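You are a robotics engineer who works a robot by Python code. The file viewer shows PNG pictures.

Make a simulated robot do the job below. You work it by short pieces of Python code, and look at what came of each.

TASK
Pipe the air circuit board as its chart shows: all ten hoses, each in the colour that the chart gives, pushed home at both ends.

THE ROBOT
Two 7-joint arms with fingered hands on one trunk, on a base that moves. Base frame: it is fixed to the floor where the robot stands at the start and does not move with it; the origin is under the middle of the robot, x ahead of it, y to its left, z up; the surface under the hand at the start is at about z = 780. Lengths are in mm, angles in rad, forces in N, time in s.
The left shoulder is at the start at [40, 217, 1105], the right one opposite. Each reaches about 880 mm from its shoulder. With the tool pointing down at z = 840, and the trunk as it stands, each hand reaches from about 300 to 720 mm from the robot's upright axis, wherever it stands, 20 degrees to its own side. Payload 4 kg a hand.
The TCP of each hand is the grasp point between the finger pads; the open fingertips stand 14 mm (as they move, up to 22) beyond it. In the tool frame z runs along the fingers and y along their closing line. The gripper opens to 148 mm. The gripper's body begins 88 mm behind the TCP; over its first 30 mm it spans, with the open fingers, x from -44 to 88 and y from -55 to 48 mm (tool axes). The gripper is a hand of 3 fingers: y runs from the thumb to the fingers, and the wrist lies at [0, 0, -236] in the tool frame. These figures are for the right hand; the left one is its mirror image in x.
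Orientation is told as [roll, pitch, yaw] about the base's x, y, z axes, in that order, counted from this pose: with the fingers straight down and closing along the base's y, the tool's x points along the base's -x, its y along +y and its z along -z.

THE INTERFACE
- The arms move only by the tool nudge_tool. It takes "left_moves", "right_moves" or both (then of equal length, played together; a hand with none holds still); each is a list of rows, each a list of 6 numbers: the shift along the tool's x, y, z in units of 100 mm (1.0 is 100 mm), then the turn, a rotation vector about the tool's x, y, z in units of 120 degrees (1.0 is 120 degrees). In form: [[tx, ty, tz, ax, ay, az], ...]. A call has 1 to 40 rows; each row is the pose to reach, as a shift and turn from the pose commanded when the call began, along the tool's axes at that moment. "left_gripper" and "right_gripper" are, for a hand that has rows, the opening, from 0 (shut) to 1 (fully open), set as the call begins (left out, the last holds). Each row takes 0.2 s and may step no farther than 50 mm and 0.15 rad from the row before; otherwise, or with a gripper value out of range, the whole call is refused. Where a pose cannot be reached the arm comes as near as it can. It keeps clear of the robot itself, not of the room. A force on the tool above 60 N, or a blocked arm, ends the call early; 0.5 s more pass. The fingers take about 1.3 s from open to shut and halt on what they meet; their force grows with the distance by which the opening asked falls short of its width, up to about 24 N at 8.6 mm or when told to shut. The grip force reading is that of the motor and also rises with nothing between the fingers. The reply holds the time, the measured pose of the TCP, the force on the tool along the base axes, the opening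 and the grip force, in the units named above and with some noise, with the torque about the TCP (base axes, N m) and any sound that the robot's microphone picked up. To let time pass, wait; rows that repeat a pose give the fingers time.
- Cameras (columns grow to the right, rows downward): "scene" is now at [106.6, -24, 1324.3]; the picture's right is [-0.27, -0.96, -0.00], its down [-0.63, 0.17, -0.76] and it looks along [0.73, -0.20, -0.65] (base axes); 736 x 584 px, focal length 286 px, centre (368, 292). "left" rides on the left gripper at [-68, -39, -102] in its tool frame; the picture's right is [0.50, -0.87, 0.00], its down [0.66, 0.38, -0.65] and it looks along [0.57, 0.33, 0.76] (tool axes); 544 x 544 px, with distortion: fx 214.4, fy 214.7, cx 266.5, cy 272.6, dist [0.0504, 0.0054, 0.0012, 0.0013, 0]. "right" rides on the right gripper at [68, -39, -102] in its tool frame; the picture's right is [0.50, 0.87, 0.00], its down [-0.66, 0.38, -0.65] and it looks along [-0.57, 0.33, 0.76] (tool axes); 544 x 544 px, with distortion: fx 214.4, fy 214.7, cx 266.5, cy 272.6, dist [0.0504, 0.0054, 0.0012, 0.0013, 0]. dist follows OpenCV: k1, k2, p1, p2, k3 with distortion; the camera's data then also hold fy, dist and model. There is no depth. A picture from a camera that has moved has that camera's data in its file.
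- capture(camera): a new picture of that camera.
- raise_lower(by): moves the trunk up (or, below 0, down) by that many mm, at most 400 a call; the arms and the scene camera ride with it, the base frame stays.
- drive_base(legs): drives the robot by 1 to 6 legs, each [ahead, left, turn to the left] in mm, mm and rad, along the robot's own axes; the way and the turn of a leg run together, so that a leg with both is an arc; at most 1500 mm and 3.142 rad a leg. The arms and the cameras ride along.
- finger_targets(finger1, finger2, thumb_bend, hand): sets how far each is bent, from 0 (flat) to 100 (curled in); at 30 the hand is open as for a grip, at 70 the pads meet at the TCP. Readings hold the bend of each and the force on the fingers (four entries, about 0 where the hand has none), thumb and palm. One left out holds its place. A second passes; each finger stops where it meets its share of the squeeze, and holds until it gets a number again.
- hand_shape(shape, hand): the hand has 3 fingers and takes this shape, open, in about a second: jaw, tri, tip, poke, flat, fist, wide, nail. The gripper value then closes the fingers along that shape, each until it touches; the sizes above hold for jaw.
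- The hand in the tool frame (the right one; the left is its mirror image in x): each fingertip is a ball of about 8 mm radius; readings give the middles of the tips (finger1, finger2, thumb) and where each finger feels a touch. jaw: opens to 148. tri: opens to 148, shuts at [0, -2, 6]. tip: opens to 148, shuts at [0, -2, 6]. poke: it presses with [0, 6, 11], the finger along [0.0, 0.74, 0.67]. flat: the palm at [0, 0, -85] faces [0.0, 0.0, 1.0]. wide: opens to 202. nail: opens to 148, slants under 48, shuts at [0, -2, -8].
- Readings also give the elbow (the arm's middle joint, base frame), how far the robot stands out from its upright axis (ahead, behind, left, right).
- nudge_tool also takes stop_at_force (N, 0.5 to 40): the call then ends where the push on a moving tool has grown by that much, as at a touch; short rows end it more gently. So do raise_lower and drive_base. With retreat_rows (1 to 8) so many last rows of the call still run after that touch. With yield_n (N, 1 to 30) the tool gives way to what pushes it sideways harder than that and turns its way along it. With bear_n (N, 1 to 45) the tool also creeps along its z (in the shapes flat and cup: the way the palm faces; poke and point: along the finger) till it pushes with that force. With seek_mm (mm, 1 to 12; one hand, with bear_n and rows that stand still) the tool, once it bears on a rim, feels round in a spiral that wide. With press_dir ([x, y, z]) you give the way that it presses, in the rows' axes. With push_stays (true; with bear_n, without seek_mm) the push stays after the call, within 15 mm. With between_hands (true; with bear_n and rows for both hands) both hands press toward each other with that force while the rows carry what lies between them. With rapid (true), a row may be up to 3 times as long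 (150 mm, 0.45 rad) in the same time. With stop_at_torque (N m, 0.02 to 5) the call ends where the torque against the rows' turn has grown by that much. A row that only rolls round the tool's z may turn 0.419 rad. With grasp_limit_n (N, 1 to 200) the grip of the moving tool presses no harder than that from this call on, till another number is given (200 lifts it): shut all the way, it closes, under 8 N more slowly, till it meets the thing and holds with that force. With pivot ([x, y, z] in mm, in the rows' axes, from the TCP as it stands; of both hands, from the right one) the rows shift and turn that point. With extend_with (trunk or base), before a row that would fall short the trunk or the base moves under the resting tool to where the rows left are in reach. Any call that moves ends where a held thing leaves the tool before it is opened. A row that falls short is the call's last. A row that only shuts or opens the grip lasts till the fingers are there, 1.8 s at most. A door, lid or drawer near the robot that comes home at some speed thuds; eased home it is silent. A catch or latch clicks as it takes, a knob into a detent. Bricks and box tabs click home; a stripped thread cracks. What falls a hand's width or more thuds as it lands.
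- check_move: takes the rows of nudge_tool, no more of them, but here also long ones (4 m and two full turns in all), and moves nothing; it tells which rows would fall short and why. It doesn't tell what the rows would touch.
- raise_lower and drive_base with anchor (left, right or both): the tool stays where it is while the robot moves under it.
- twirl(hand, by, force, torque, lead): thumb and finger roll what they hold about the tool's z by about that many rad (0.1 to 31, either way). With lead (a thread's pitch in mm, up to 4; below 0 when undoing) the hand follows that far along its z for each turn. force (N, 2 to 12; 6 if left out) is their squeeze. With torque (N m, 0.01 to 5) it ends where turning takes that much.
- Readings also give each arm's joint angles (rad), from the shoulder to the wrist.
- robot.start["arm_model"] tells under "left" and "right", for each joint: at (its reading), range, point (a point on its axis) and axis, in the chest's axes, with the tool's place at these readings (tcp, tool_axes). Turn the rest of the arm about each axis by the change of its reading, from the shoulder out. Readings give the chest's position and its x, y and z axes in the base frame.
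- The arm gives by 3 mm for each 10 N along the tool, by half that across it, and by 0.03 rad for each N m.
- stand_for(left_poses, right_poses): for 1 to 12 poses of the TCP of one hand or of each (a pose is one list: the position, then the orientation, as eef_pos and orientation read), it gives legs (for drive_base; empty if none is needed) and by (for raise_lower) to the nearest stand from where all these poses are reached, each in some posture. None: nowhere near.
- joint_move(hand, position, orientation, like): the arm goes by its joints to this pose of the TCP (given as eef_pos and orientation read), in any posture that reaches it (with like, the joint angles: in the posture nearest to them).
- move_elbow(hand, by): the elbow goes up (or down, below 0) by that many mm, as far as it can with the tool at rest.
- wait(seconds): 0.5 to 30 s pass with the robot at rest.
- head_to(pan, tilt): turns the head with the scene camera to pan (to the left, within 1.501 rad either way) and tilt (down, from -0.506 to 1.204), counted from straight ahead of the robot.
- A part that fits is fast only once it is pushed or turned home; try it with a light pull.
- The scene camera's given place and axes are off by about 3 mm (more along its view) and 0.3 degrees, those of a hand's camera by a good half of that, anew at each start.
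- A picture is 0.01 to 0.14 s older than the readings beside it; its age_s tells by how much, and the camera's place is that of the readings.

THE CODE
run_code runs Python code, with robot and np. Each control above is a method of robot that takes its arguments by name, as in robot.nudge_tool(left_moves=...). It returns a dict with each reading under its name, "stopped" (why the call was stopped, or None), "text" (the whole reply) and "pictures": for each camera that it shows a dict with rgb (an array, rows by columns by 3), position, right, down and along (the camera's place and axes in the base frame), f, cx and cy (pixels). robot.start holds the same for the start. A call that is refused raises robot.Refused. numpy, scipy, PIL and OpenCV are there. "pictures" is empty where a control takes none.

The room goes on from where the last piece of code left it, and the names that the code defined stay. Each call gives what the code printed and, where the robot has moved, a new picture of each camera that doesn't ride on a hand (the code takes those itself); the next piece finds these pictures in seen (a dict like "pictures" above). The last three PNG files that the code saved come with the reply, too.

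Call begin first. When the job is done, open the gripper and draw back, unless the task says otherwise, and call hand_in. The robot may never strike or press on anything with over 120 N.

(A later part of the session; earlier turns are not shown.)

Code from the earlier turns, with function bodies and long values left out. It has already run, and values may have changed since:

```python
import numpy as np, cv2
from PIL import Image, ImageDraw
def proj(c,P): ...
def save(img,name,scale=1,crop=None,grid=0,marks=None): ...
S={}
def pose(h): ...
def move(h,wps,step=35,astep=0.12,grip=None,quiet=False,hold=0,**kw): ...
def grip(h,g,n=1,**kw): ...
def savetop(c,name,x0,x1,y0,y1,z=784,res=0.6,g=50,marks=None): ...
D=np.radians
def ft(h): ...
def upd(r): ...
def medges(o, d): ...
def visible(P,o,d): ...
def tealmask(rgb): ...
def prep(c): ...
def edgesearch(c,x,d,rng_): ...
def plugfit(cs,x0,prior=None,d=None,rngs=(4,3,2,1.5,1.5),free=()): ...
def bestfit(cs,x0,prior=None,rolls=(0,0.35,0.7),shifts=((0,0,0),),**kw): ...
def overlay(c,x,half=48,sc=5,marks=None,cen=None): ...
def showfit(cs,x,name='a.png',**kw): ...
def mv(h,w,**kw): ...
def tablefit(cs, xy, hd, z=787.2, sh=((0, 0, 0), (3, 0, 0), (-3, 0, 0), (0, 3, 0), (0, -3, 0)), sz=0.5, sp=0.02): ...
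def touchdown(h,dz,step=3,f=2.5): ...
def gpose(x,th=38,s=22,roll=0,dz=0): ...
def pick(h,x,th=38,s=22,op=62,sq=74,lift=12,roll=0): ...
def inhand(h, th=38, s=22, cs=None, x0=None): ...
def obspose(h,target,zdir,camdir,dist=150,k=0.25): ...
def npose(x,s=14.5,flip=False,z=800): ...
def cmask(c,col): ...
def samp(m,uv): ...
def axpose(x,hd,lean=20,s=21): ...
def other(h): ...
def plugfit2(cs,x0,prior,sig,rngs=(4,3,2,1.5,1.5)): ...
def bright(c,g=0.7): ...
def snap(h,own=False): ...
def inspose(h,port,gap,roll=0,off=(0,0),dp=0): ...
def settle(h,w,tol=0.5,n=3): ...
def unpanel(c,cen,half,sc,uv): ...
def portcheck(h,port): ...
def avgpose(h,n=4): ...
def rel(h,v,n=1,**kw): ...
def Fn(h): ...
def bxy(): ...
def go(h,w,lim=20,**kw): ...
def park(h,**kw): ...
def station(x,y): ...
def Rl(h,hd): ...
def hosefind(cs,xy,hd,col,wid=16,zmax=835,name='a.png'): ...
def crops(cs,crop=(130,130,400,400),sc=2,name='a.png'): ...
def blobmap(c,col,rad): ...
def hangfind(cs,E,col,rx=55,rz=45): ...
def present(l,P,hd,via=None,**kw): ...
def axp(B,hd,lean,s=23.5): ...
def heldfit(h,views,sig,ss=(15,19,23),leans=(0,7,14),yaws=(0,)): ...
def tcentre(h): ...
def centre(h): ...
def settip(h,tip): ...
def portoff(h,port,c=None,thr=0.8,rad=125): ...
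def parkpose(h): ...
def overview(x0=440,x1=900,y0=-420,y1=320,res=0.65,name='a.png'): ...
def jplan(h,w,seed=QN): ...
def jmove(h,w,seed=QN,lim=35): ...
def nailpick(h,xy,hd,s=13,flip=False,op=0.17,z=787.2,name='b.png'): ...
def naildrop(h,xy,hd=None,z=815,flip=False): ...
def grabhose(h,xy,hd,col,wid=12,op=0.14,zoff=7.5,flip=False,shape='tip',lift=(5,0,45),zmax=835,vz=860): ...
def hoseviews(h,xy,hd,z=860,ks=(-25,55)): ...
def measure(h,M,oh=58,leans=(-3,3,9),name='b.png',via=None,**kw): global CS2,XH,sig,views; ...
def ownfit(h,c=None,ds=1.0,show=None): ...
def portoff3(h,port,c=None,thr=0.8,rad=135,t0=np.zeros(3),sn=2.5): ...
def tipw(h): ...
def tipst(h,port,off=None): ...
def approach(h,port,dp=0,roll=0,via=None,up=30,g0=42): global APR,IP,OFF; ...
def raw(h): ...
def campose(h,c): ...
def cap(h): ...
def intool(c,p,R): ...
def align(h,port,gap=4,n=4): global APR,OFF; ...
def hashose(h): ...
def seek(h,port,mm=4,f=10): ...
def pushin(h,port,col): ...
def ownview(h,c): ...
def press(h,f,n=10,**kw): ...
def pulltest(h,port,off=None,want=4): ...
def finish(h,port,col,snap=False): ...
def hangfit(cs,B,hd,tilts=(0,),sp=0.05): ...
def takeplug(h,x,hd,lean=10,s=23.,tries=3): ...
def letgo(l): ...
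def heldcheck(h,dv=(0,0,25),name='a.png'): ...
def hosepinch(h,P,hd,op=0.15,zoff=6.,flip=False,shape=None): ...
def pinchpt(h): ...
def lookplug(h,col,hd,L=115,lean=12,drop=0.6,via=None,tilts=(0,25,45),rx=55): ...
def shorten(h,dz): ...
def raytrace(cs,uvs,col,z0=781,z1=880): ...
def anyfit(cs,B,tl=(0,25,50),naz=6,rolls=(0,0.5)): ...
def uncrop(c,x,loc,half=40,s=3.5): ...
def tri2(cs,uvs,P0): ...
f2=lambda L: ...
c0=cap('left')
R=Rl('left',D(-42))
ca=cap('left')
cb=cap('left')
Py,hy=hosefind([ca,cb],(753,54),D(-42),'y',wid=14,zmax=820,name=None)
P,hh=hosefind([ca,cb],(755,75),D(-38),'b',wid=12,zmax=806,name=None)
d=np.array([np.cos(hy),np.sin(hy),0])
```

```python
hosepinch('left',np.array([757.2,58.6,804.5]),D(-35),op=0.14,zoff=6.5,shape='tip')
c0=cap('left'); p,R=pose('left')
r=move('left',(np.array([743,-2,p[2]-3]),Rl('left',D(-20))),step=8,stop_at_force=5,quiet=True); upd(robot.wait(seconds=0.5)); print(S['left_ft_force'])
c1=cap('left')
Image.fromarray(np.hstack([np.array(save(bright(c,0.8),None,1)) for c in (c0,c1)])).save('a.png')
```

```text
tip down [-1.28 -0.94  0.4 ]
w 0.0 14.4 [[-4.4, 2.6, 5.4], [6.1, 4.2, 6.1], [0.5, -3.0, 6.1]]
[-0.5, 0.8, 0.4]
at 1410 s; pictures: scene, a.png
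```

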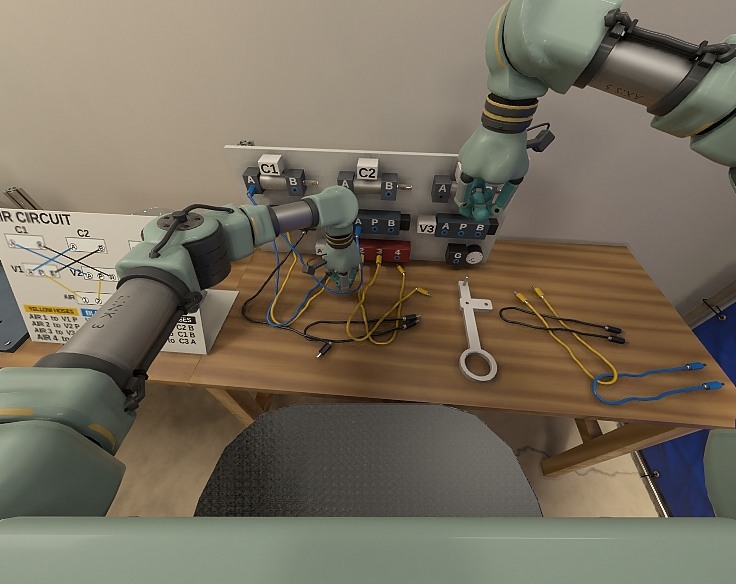

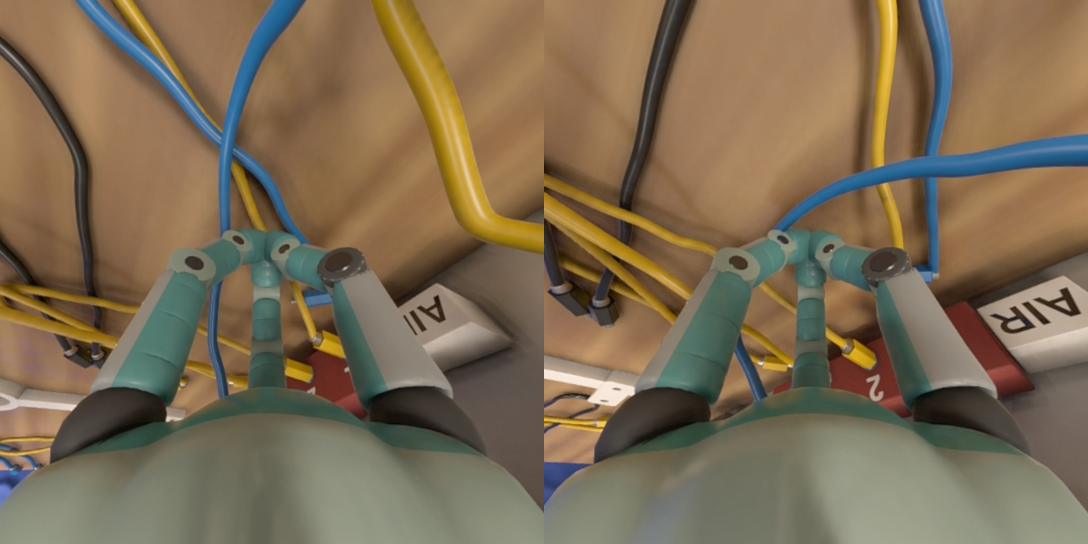

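```python
p,R=pose('left')
go('left',[(np.array([745,45,830.]),Rl('left',D(-35))),(np.array([740,75,880.]),Rl('left',D(-45)))],step=12)
go('left',(np.array([700,95,935.]),Rl('left',D(-50))),grip=0.7); upd(robot.wait(seconds=1.)); ca=cap('left')
go('left',(np.array([660,50,945.]),Rl('left',D(-50)))); upd(robot.wait(seconds=0.7)); cb=cap('left')
Image.fromarray(np.hstack([np.array(save(bright(c,0.8),None,1.5,(80,40,440,400))) for c in (ca,cb)])).save('a.png')
go('left',(np.array([620,170,1010.]),Rl('left',D(-70))))
P,hh=hosefind([ca,cb,cap('scene')],(722,38),D(-55),'b',wid=25,zmax=905,name='b.png')
```

```text
hose [713.81  32.26 865.  ] hd -65 slope 0.15 score 0.0
at 1420 s; pictures: scene, a.png, b.png
```

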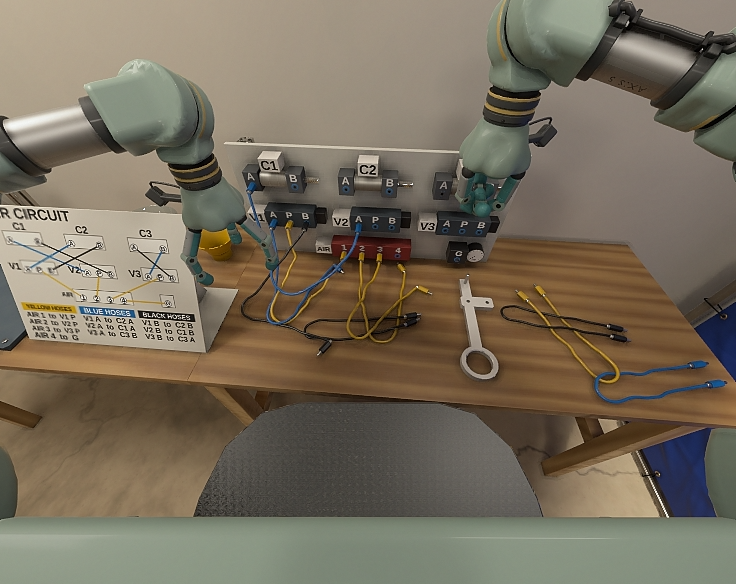

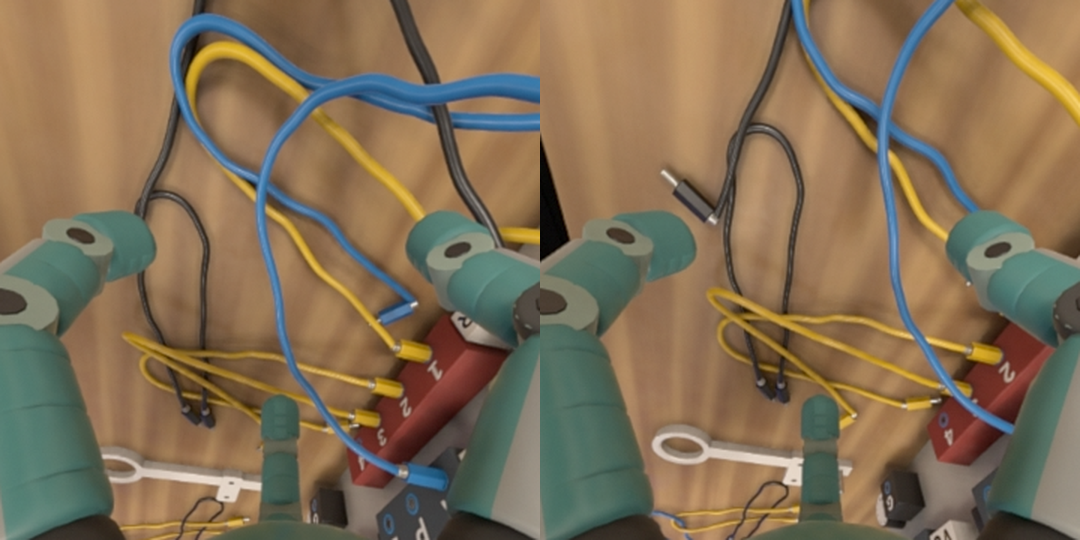

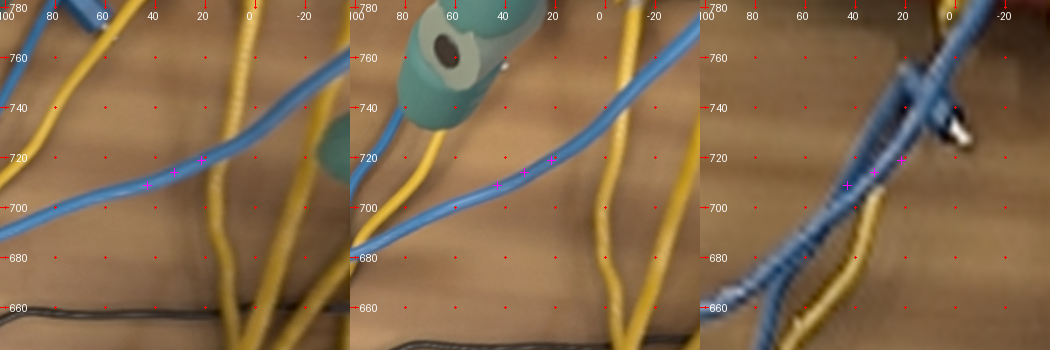

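```python
upd(robot.hand_shape(shape='tip',hand='right'))
R=Rl('right',D(108))
go('right',[(np.array([660,-60,1040.]),Rl('right',D(80))),(np.array([711,31,930.]),R)],grip=0.4)
go('right',(np.array([711,31,848.]),R),step=12); c0=cap('right')
grip('right',0,n=6,grasp_limit_n=8)
r=move('right',[(np.array([712,15,900.]),R),(np.array([725,-60,965.]),Rl('right',D(85))),(np.array([725,-105,965.]),Rl('right',D(75)))],step=12,stop_at_force=4,quiet=True)
upd(robot.wait(seconds=0.5)); print(S['right_ft_force'])
Image.fromarray(np.hstack([np.array(save(bright(c,0.8),None,1)) for c in (c0,cap('right'))])).save('a.png')
```

```text
right p [723.7 -63.5 965. ] o [0.003, 0.005, 1.466] F [1.9, 1.2, -1.6] w 0.0 gf 8.2 | right joints allow a turn about the tool's z of: [4.887, -2.094] | stopped in row 16 (right hand): the force on the tool changed by as much as was asked; the commanded pose now lies on the row's line, as far along as the tool got
[1.3, 1.8, -1.5]
at 1438 s; pictures: scene, a.png
```

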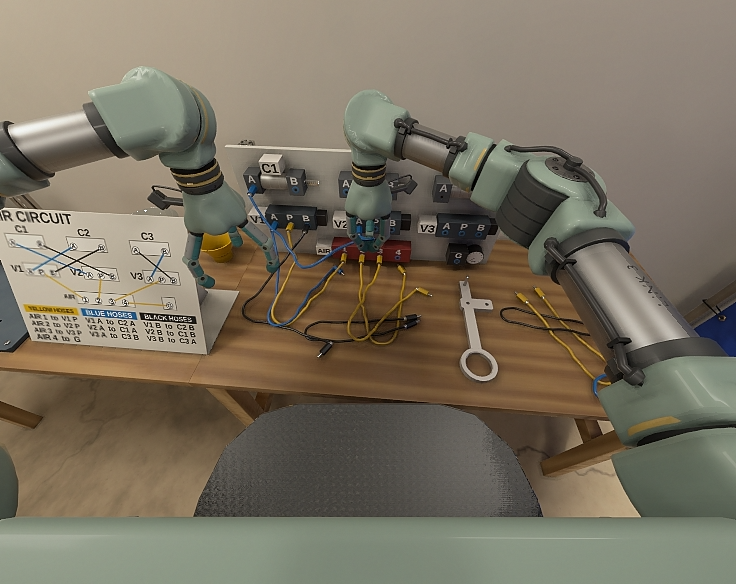

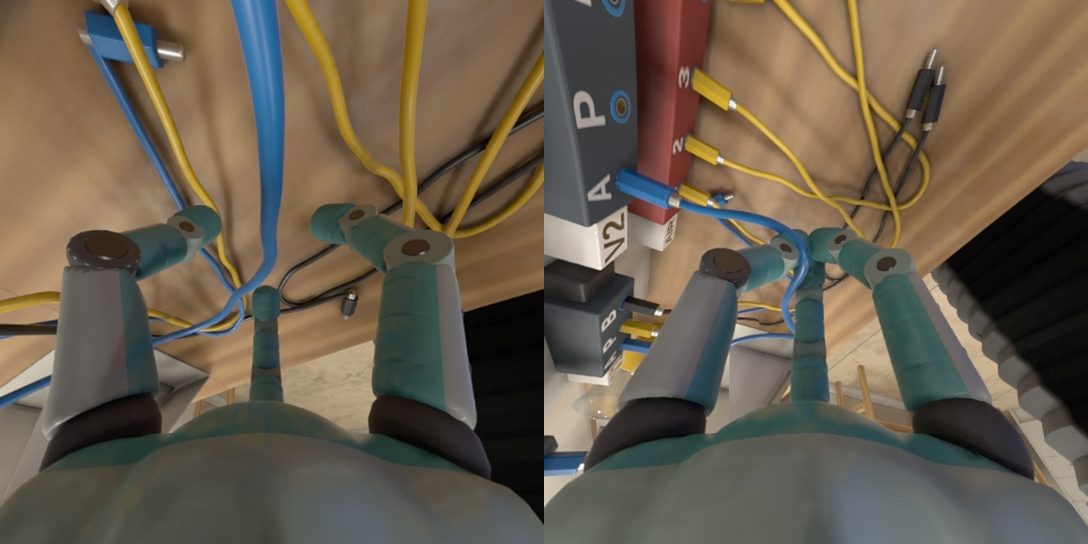

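```python
R=Rl('left',D(-42))
go('left',[(np.array([660,125,900.]),Rl('left',D(-55))),(np.array([690,88,860.]),R)],grip=0.45); upd(robot.wait(seconds=0.7)); cb=cap('left')
go('left',(np.array([722,112,858.]),R),step=12); upd(robot.wait(seconds=0.7)); ca=cap('left')
P,hh=hosefind([ca,cb],(742,92),D(-36),'b',wid=14,zmax=815,name=None)
Py,hy=hosefind([ca,cb],(728,72),D(-42),'y',wid=14,zmax=820,name=None)
d=np.array([np.cos(hh),np.sin(hh),0])
Image.fromarray(np.hstack([np.array(save(bright(c,0.8),None,1.5,(80,40,440,400),marks=proj(c,[Py,P+12*d,P-12*d,P]))) for c in (ca,cb)])).save('a.png')
```

```text
hose [738.18  86.74 783.  ] hd -36 slope -0.3 score 0.07
hose [724.15  67.73 794.  ] hd -42 slope 0.3 score 0.29
at 1444 s; pictures: scene, a.png
```

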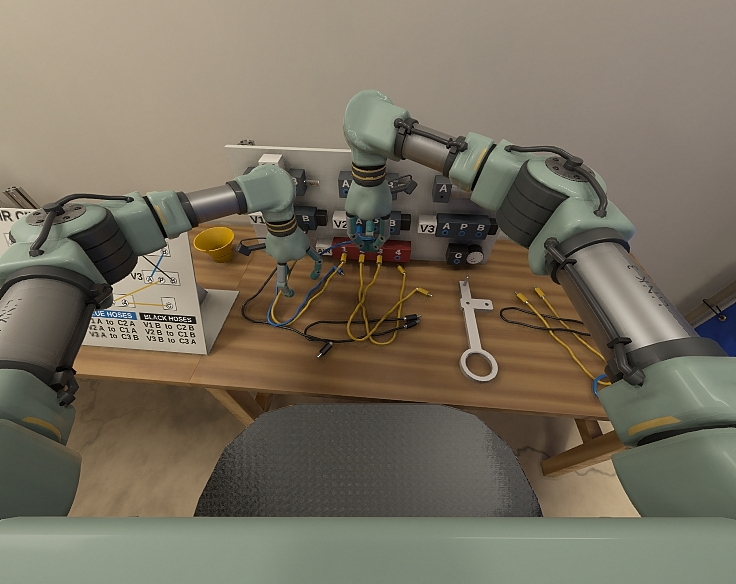

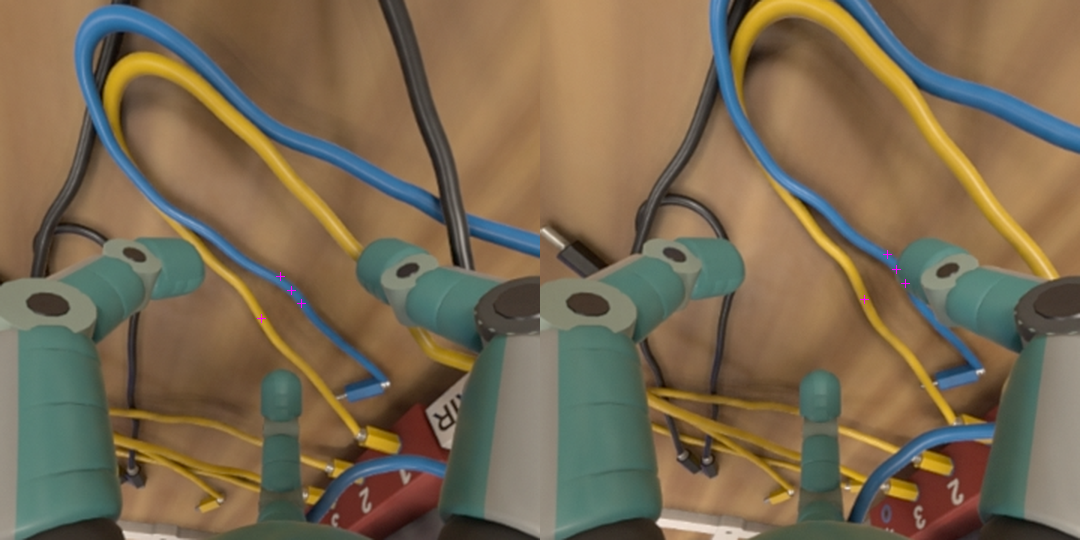

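```python
hosepinch('left',np.array([737.,88,783.]),D(-34),op=0.15,shape='nail')
c0=cap('left')
p,R=pose('left'); go('left',(p+[-10,6,30],R),step=8); upd(robot.wait(seconds=0.5)); print(S['left_ft_force'],S['left_gripper_width'])
Image.fromarray(np.hstack([np.array(save(bright(c,0.8),None,1.5,(80,40,440,400))) for c in (c0,cap('left'))])).save('a.png')
```

```text
nail down [-1.02  0.09 -0.3 ]
w 3.2 12.1 [[-4.8, 4.3, -9.3], [5.8, 4.6, -7.8], [0.2, -12.5, -8.1]]
[-1.0, 0.0, -0.7] 2.7
at 1455 s; pictures: scene, a.png
```

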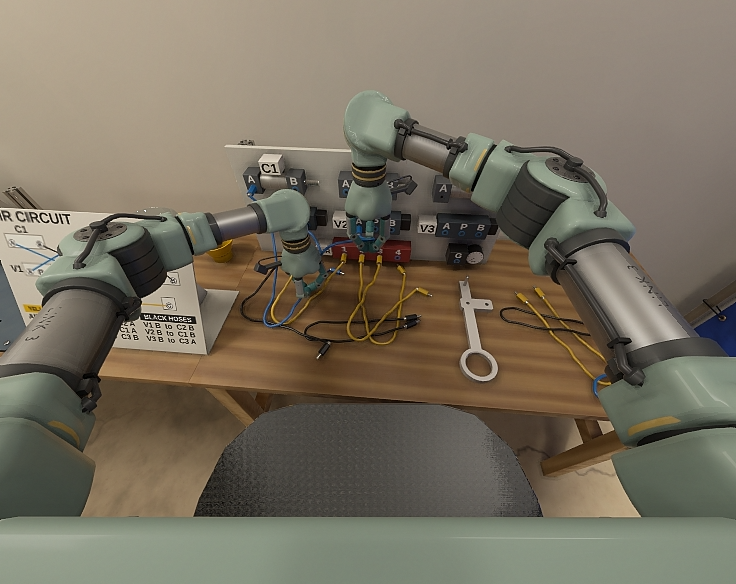

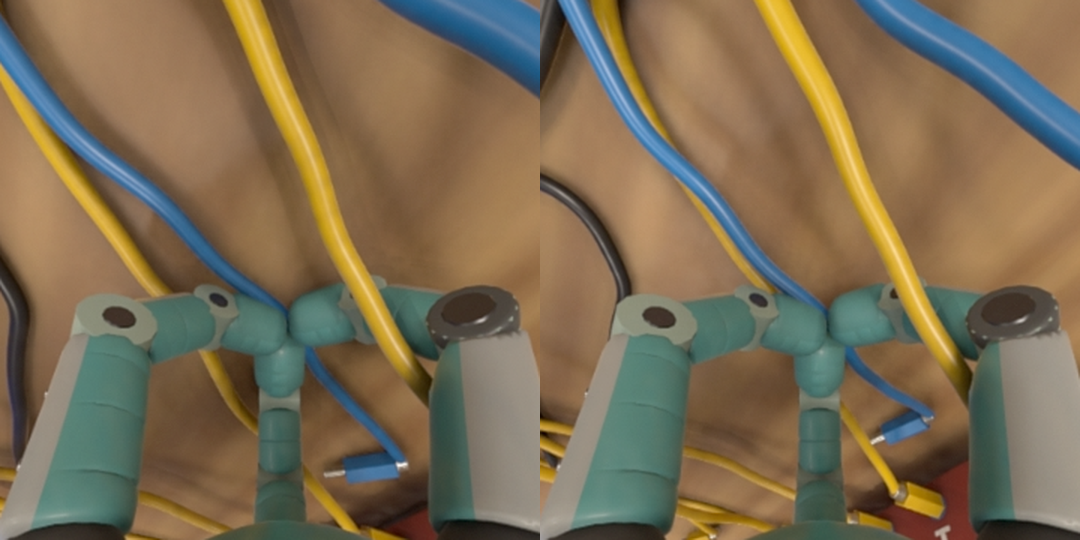

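```python
r=move('left',[(np.array([690,110,850.]),Rl('left',D(-50))),(np.array([660,120,905.]),Rl('left',D(-75))),(np.array([650,120,925.]),Rl('left',D(-95)))],step=10,astep=0.09,stop_at_force=4,quiet=True)
upd(robot.wait(seconds=0.7)); print(S['left_ft_force'],S['left_gripper_width'])
save(bright(cap('left'),0.8),'a.png',1.3); save(bright(cap('scene')),'b.png',4,(210,170,410,370))
```

```text
left p [653.3 120.9 917.6] o [0.005, 0.0, 1.618] F [1.9, -0.2, -0.7] w 2.4 gf 12.2 | left joints allow a turn about the tool's z of: [2.094, -4.887] | stopped in row 17 (left hand): the force on the tool changed by as much as was asked; the commanded pose now lies on the row's line, as far along as the tool got
[-0.6, 0.6, -1.8] 2.4
at 1463 s; pictures: scene, a.png, b.png
```

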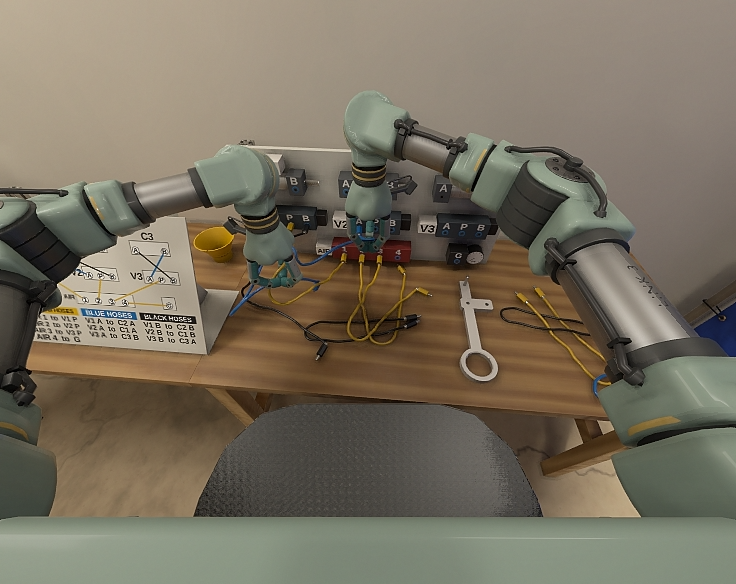

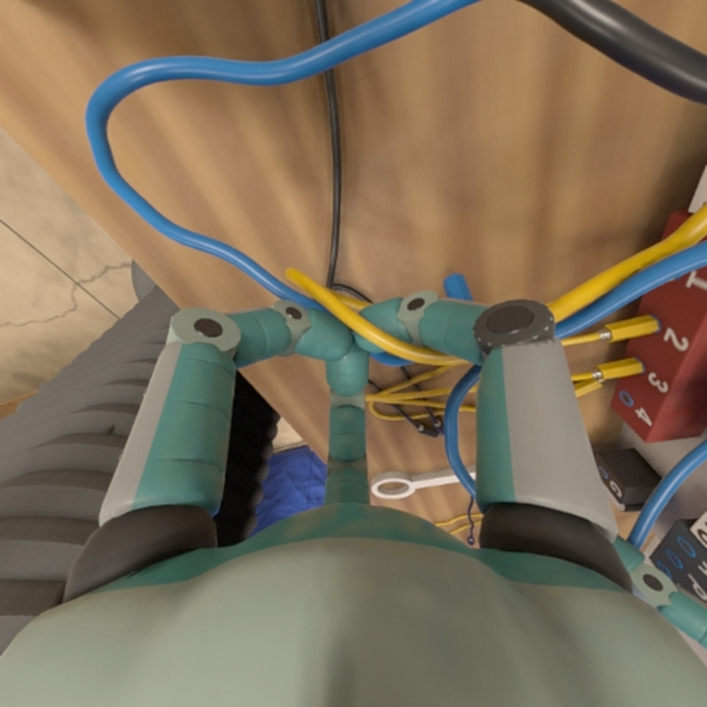

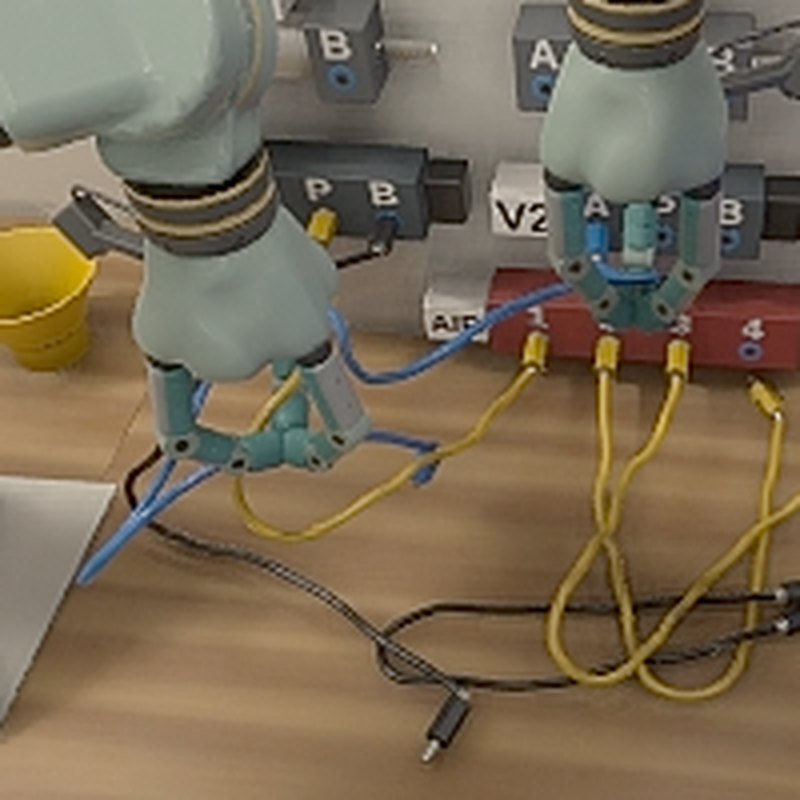

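```python
go('right',(np.array([722,-35,940.]),Rl('right',D(90))),step=12)
grip('right',0.45,n=5); p,R=pose('right')
r=move('right',[(p+[0,0,-8],R),(p+[-5,0,75],R)],step=12,stop_at_force=4,quiet=True); print(r['stopped'])
go('right',(np.array([660,-110,1010.]),Rl('right',D(85))))
r=move('left',[(np.array([655,125,955.]),Rl('left',D(-110)))],step=8,astep=0.07,stop_at_force=5,quiet=True)
upd(robot.wait(seconds=1)); print(S['left_ft_force'],S['left_gripper_width'])
Image.fromarray(np.hstack([np.array(save(bright(cap(h),0.8),None,1)) for h in ('left','right')])).save('a.png'); save(bright(cap('scene')),'b.png',4,(210,170,410,370))
```

```text
None
left p [656.5 124.5 938.3] o [0.004, 0.001, 1.4] F [2.4, 0.4, -1.9] w 2.5 gf 12.0 | left joints allow a turn about the tool's z of: [1.92, -5.236] | stopped in row 5 (left hand): the force on the tool changed by as much as was asked; the commanded pose now lies on the row's line, as far along as the tool got
[2.7, 1.4, -1.3] 2.5
at 1475 s; pictures: scene, a.png, b.png
```

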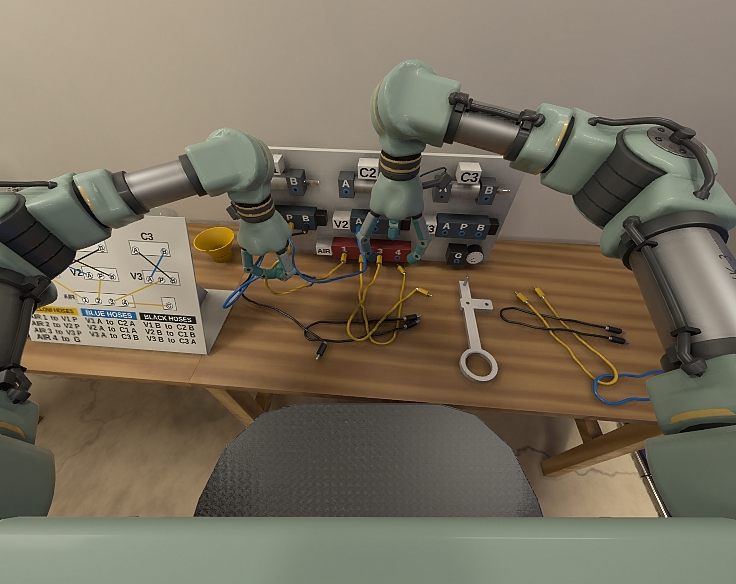

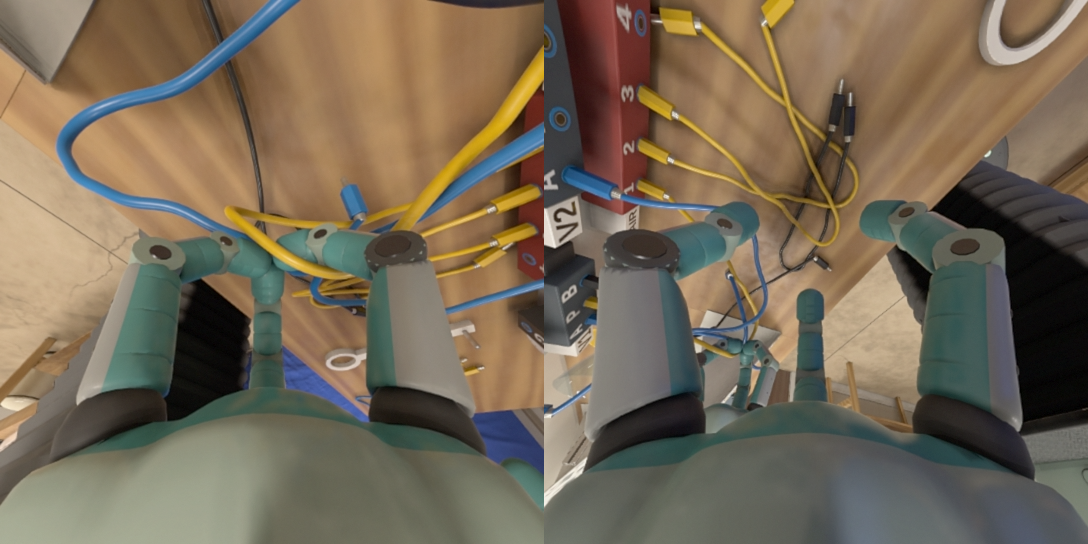

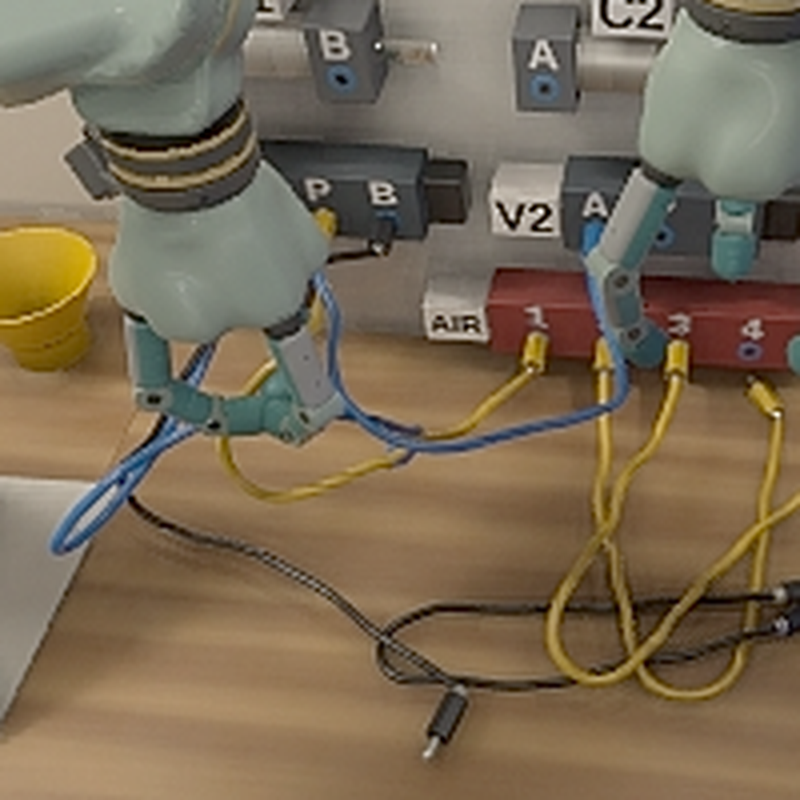

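```python
r=move('left',[(np.array([665,130,890.]),Rl('left',D(-85))),(np.array([655,145,830.]),Rl('left',D(-70))),(np.array([645,150,803.]),Rl('left',D(-65)))],step=8,astep=0.08,stop_at_force=7,quiet=True)
upd(robot.wait(seconds=0.5)); print(pose('left')[0],S['left_ft_force'],S['left_gripper_width']); c0=cap('left'); s0=cap('scene')
Image.fromarray(np.hstack([np.array(save(bright(c0,0.8),None,1)),np.array(save(bright(s0),None,2.72,(210,170,410,370)))])).save('a.png')
```

```text
[644.4 149.6 802. ] [0.9, -0.5, 1.0] 2.2
at 1482 s; pictures: scene, a.png
```

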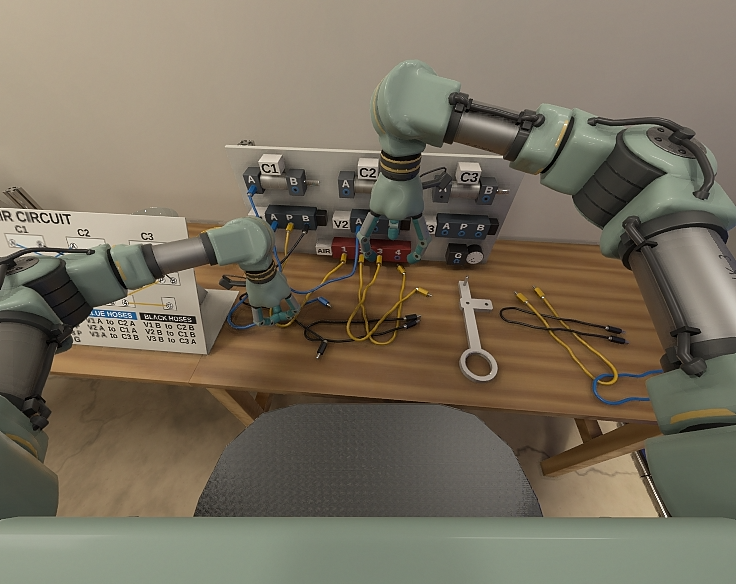

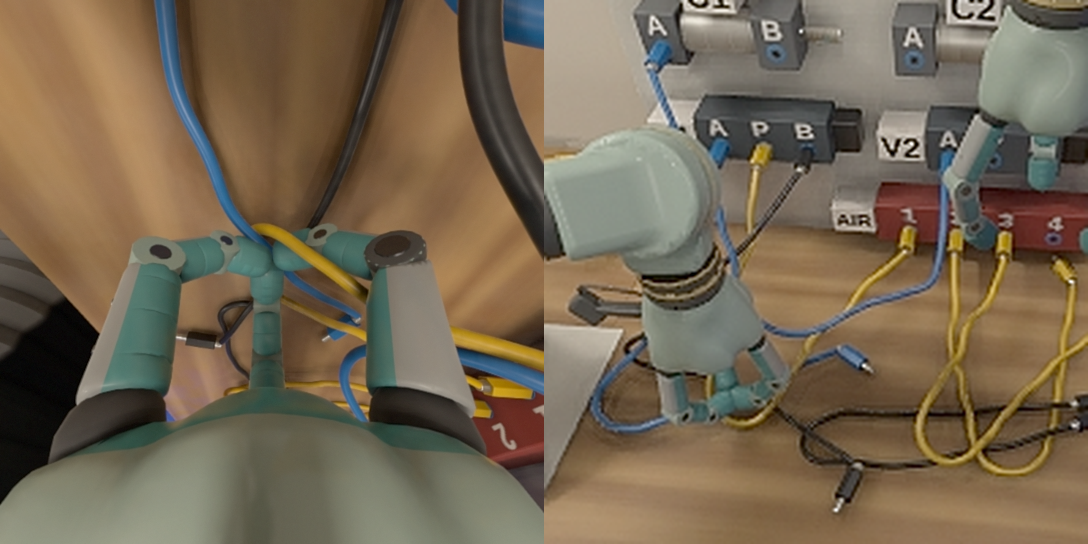

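```python
grip('left',0.3,n=4); upd(robot.hand_shape(shape='tip',hand='left')); grip('left',0.5,n=3)
c0=cap('left'); p,R=pose('left')
r=move('left',[(p+[25,10,15],R),(p+[30,10,90],R)],step=10,stop_at_force=3,quiet=True); upd(robot.wait(seconds=0.5))
Image.fromarray(np.hstack([np.array(save(bright(c,0.8),None,1)) for c in (c0,cap('left'))])).save('a.png')
```

```text
at 1492 s; pictures: scene, a.png
```

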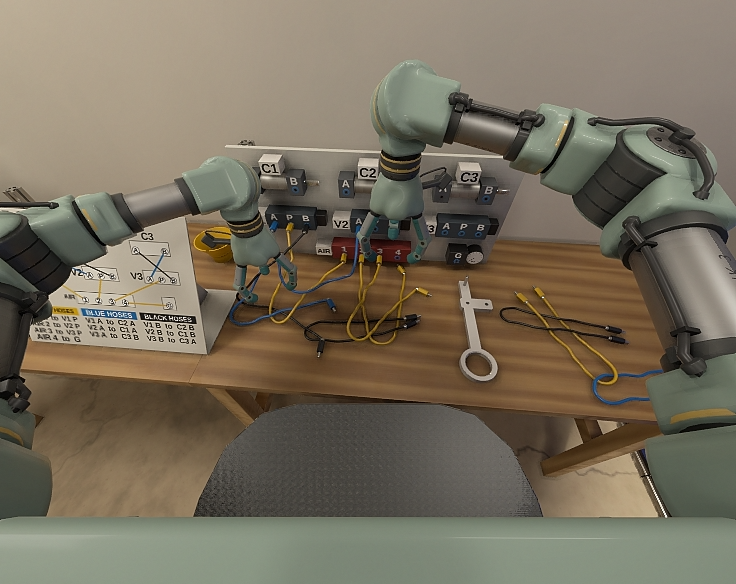

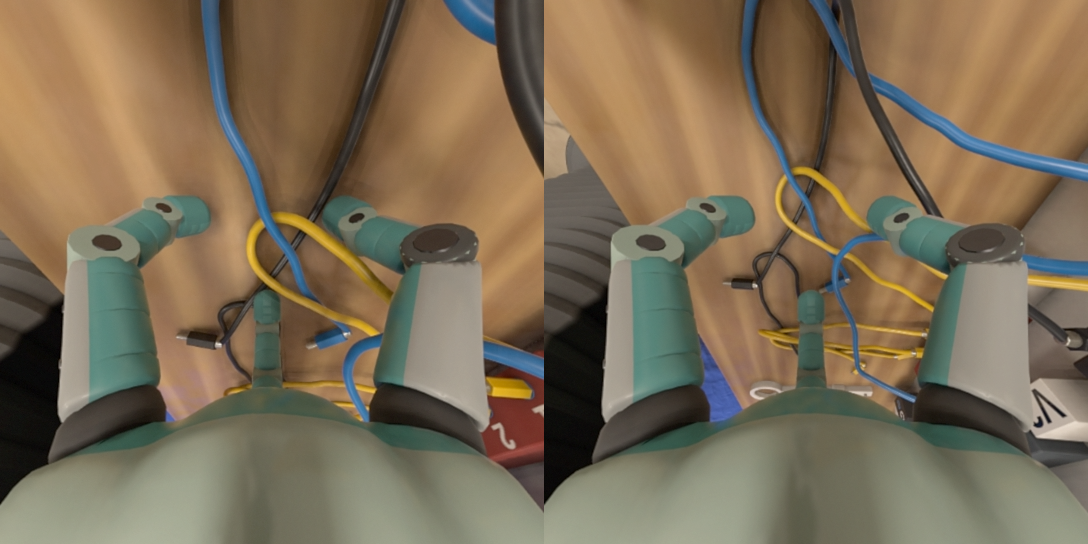

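```python
R=Rl('left',D(-68))
go('left',(np.array([615,160,865.]),R),grip=0.6); upd(robot.wait(seconds=0.7)); cb=cap('left')
go('left',(np.array([662,178,865.]),R),step=12); upd(robot.wait(seconds=0.7)); ca=cap('left')
P,hh=hosefind([ca,cb],(640,178),D(-68),'b',wid=18,zmax=815,name=None)
d=np.array([np.cos(hh),np.sin(hh),0])
Image.fromarray(np.hstack([np.array(save(bright(c,0.8),None,1.5,(80,40,440,400),marks=proj(c,[P+12*d,P-12*d,P]))) for c in (ca,cb)])).save('a.png')
savetop(bright(cb,0.8),'b.png',580,760,0,260,z=786,res=0.4,g=20,marks=[P])
```

```text
NOT MOVED left {'board': 140, 'chart': 8, 'table': 150, 'tarp': 1238, 'wall': 323, 'arm': 173} [0. 0.]
Traceback (most recent call last):
  File "code159", line 3, in <module>
    go('left',(np.array([662,178,865.]),R),step=12); upd(robot.wait(seconds=0.7)); ca=cap('left')
    ~~^^^^^^^^^^^^^^^^^^^^^^^^^^^^^^^^^^^^^^^^^^^^^
RuntimeError: clearance
at 1493 s; pictures: scene
```

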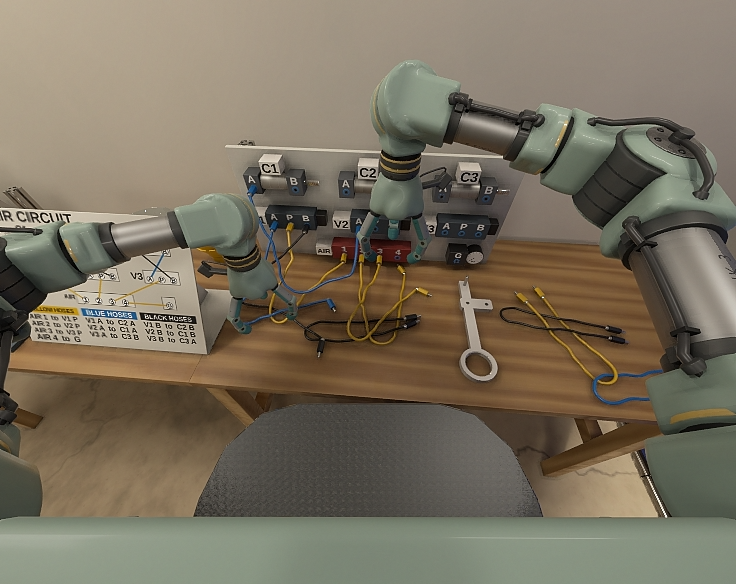

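```python
go('left',(np.array([660,150,865.]),R),step=12); upd(robot.wait(seconds=0.7)); ca=cap('left')
P,hh=hosefind([ca,cb],(640,172),D(-68),'b',wid=18,zmax=815,name=None)
d=np.array([np.cos(hh),np.sin(hh),0])
Image.fromarray(np.hstack([np.array(save(bright(c,0.8),None,1.5,(80,40,440,400),marks=proj(c,[P+12*d,P-12*d,P]))) for c in (ca,cb)])).save('a.png')
savetop(bright(cb,0.8),'b.png',580,760,0,260,z=786,res=0.4,g=20,marks=[P])
```

```text
hose [656.69 178.74 794.  ] hd -68 slope 0.15 score 0.21
at 1495 s; pictures: scene, a.png, b.png
```

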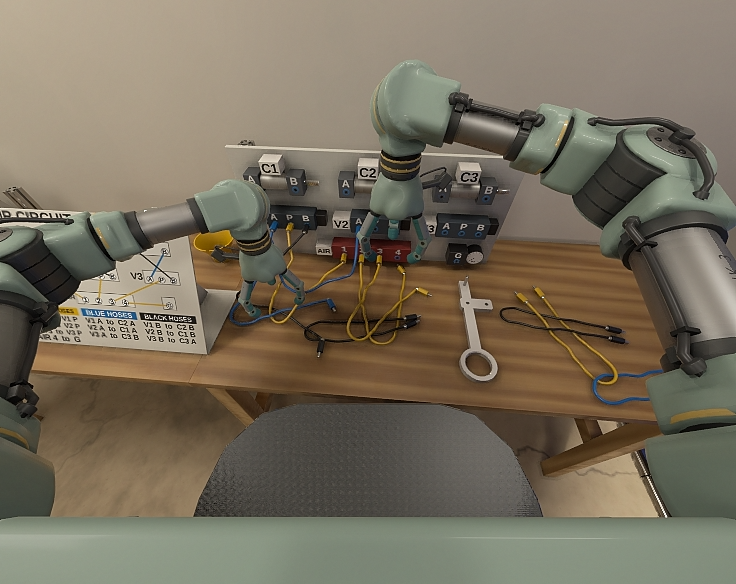

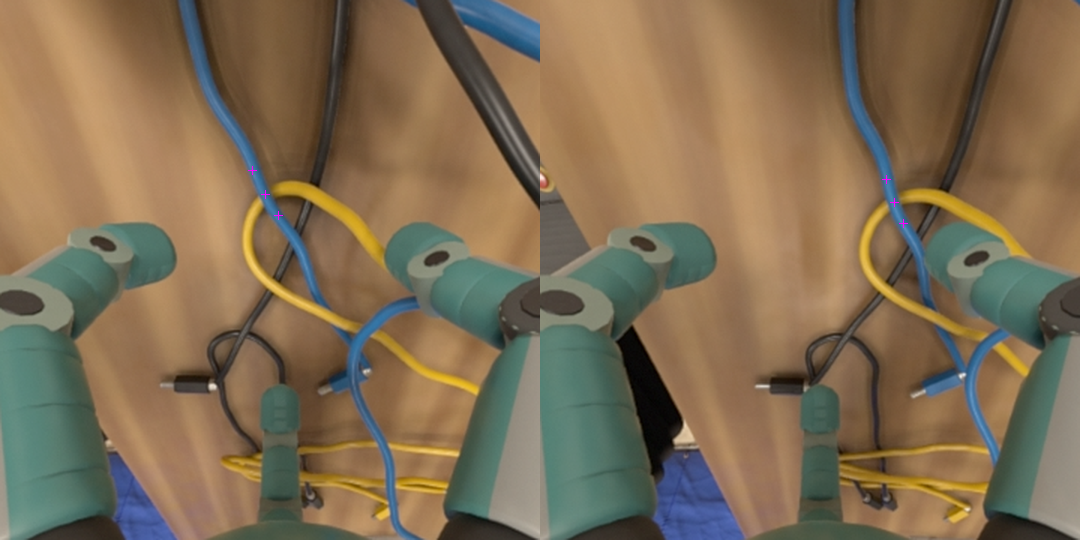

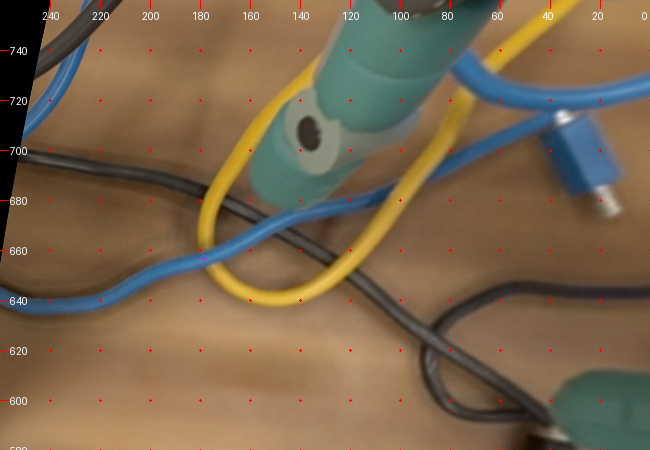

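```python
P,hh=hosefind([ca,cb],(647,202),D(-68),'b',wid=12,zmax=805,name=None)
def hosepinch2(h,P,hd,turn=0,op=0.15,shape='nail',zoff=7.5,hov=36):
    # turn: multiple of 60 deg between hand and hose
    if S[h+'_shape']!=shape:
        upd(robot.hand_shape(shape=shape,hand=h))
    R0=Rl(h,hd); R=Rl(h,hd+D(turn)); sg=1 if (turn//60)%2==0 else -1
    p=np.array(P,float)-R0@np.array([0,-3*sg,0])-R@np.array([0,0 if turn==0 else -1,zoff if shape=='tip' else -6]); zmin=795.5 if shape=='tip' else 779.5
    low=p[2]<zmin+1 or shape=='nail'; p[2]=zmin+1 if low else p[2]
    grip(h,op,n=3)
    go(h,(p+[0,0,hov],R),grip=op); go(h,(p+[0,0,14],R)); global CH; CH=cap(h)
    r=touchdown(h,20 if low else pose(h)[0][2]-p[2],step=3,f=2.5)
    print(shape,'down',pose(h)[0]-p)
    r=grip(h,0,n=8,grasp_limit_n=6 if shape=='nail' else 15,**(dict(bear_n=3) if low else {}))
    r=grip(h,0,n=3,grasp_limit_n=12 if shape=='nail' else 15,**(dict(bear_n=2) if low else {}))
    print('w',S[h+'_gripper_width'],S[h+'_gripper_force'],S[h+'_fingertips'])
go('left',(np.array([625,170,860.]),Rl('left',hh-D(60))),grip=0.16)
hosepinch2('left',P,hh,turn=-60,op=0.16)
c0=cap('left')
p,R=pose('left'); go('left',(p+[-10,0,25],R),step=8); upd(robot.wait(seconds=0.5)); print(S['left_ft_force'],S['left_gripper_width'],S['left_fingertips'])
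Image.fromarray(np.hstack([np.array(save(bright(c,0.8),None,1.,(80,40,440,400))) for c in (CH,c0,cap('left'))])).save('a.png')
```

```text
hose [648.39 202.56 792.  ] hd -68 slope -0.3 score 0.33
nail down [ 1.72 -0.1   6.3 ]
w 0.0 11.7 [[-3.6, 1.2, -8.2], [6.9, 5.7, -6.2], [0.3, -7.9, -6.8]]
[0.5, 0.5, -0.2] 0.0 [[-3.6, 1.2, -8.2], [6.9, 5.7, -6.2], [0.3, -7.9, -6.8]]
at 1511 s; pictures: scene, a.png
```

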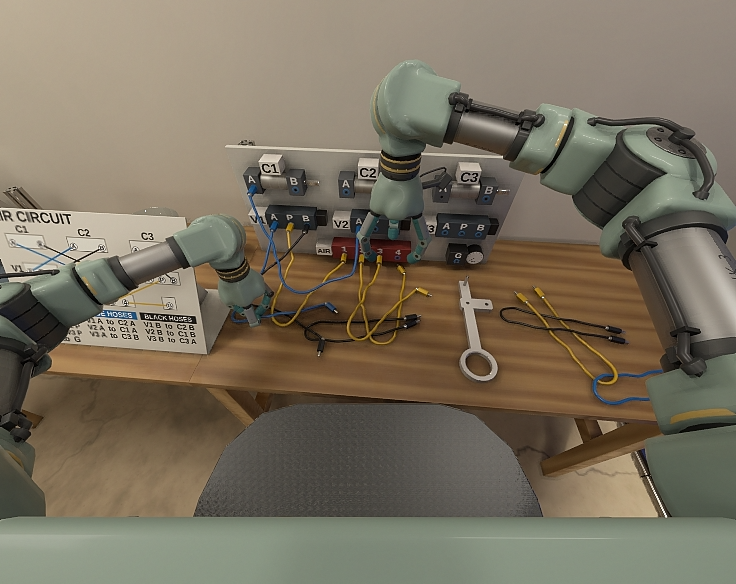

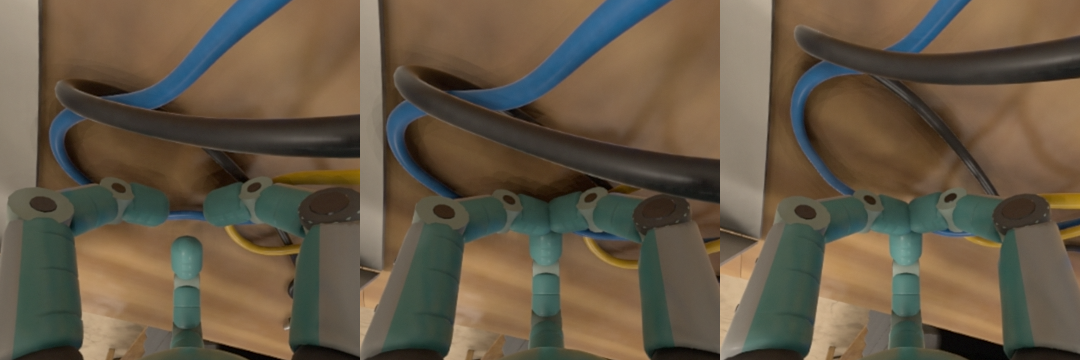

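```python
p,R=pose('left'); go('left',(p+[-25,-5,35],R),step=8); upd(robot.wait(seconds=0.5)); print(S['left_ft_force'],S['left_gripper_width'],S['left_fingertips'],S.get('left_touch'))
Image.fromarray(np.hstack([np.array(save(bright(cap('left'),0.8),None,1)),np.array(save(bright(cap('scene')),None,3.4,(200,220,360,380)))])).save('a.png')
```

```text
[0.0, -0.1, 0.2] 0.0 [[-3.6, 1.2, -8.2], [6.9, 5.7, -6.2], [0.3, -7.9, -6.8]] None
at 1513 s; pictures: scene, a.png
```

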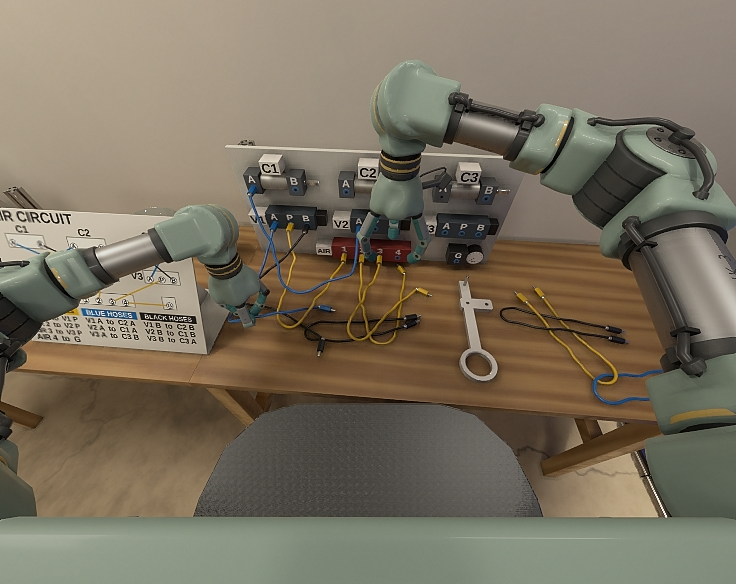

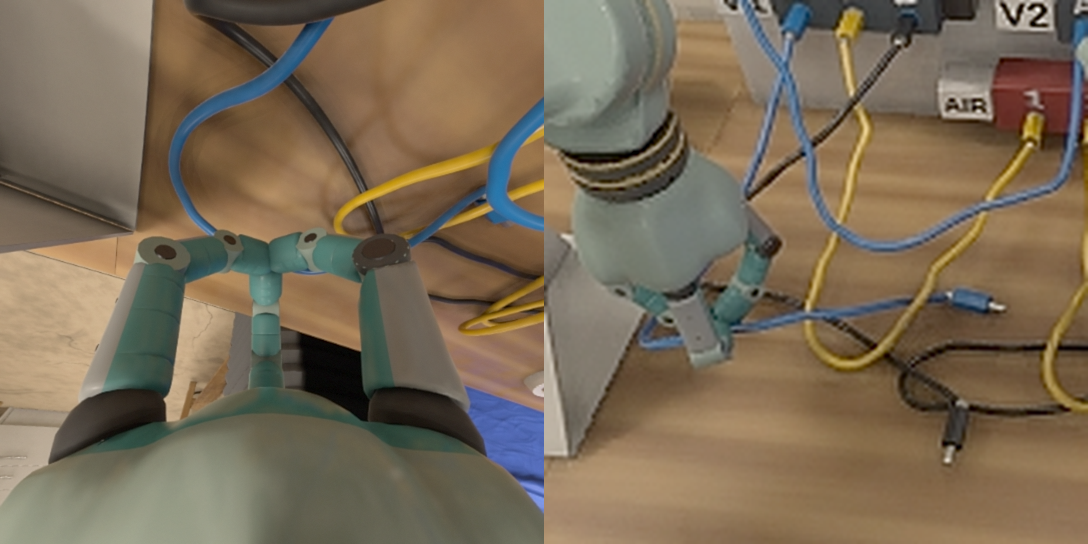

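```python
p,R=pose('left'); ims=[]
for w in [(555,225,870.),(560,205,925.),(585,165,990.)]:
    go('left',(np.array(w),R),step=8); upd(robot.wait(seconds=0.5)); print(S['left_ft_force'],S['left_fingertips'])
    ims.append(np.array(save(bright(cap('scene')),None,2.2,(190,210,360,390))))
Image.fromarray(np.hstack(ims)).save('a.png')
```

```text
[0.5, 0.3, -0.7] [[-3.6, 1.2, -8.2], [6.9, 5.7, -6.2], [0.3, -7.9, -6.8]]
[-0.6, -0.6, -0.9] [[-4.0, 1.7, -7.5], [6.9, 5.7, -6.2], [0.3, -7.9, -6.8]]
[0.5, 0.7, -0.9] [[-4.0, 1.7, -7.5], [6.9, 5.7, -6.2], [0.3, -7.9, -6.8]]
at 1523 s; pictures: scene, a.png
```

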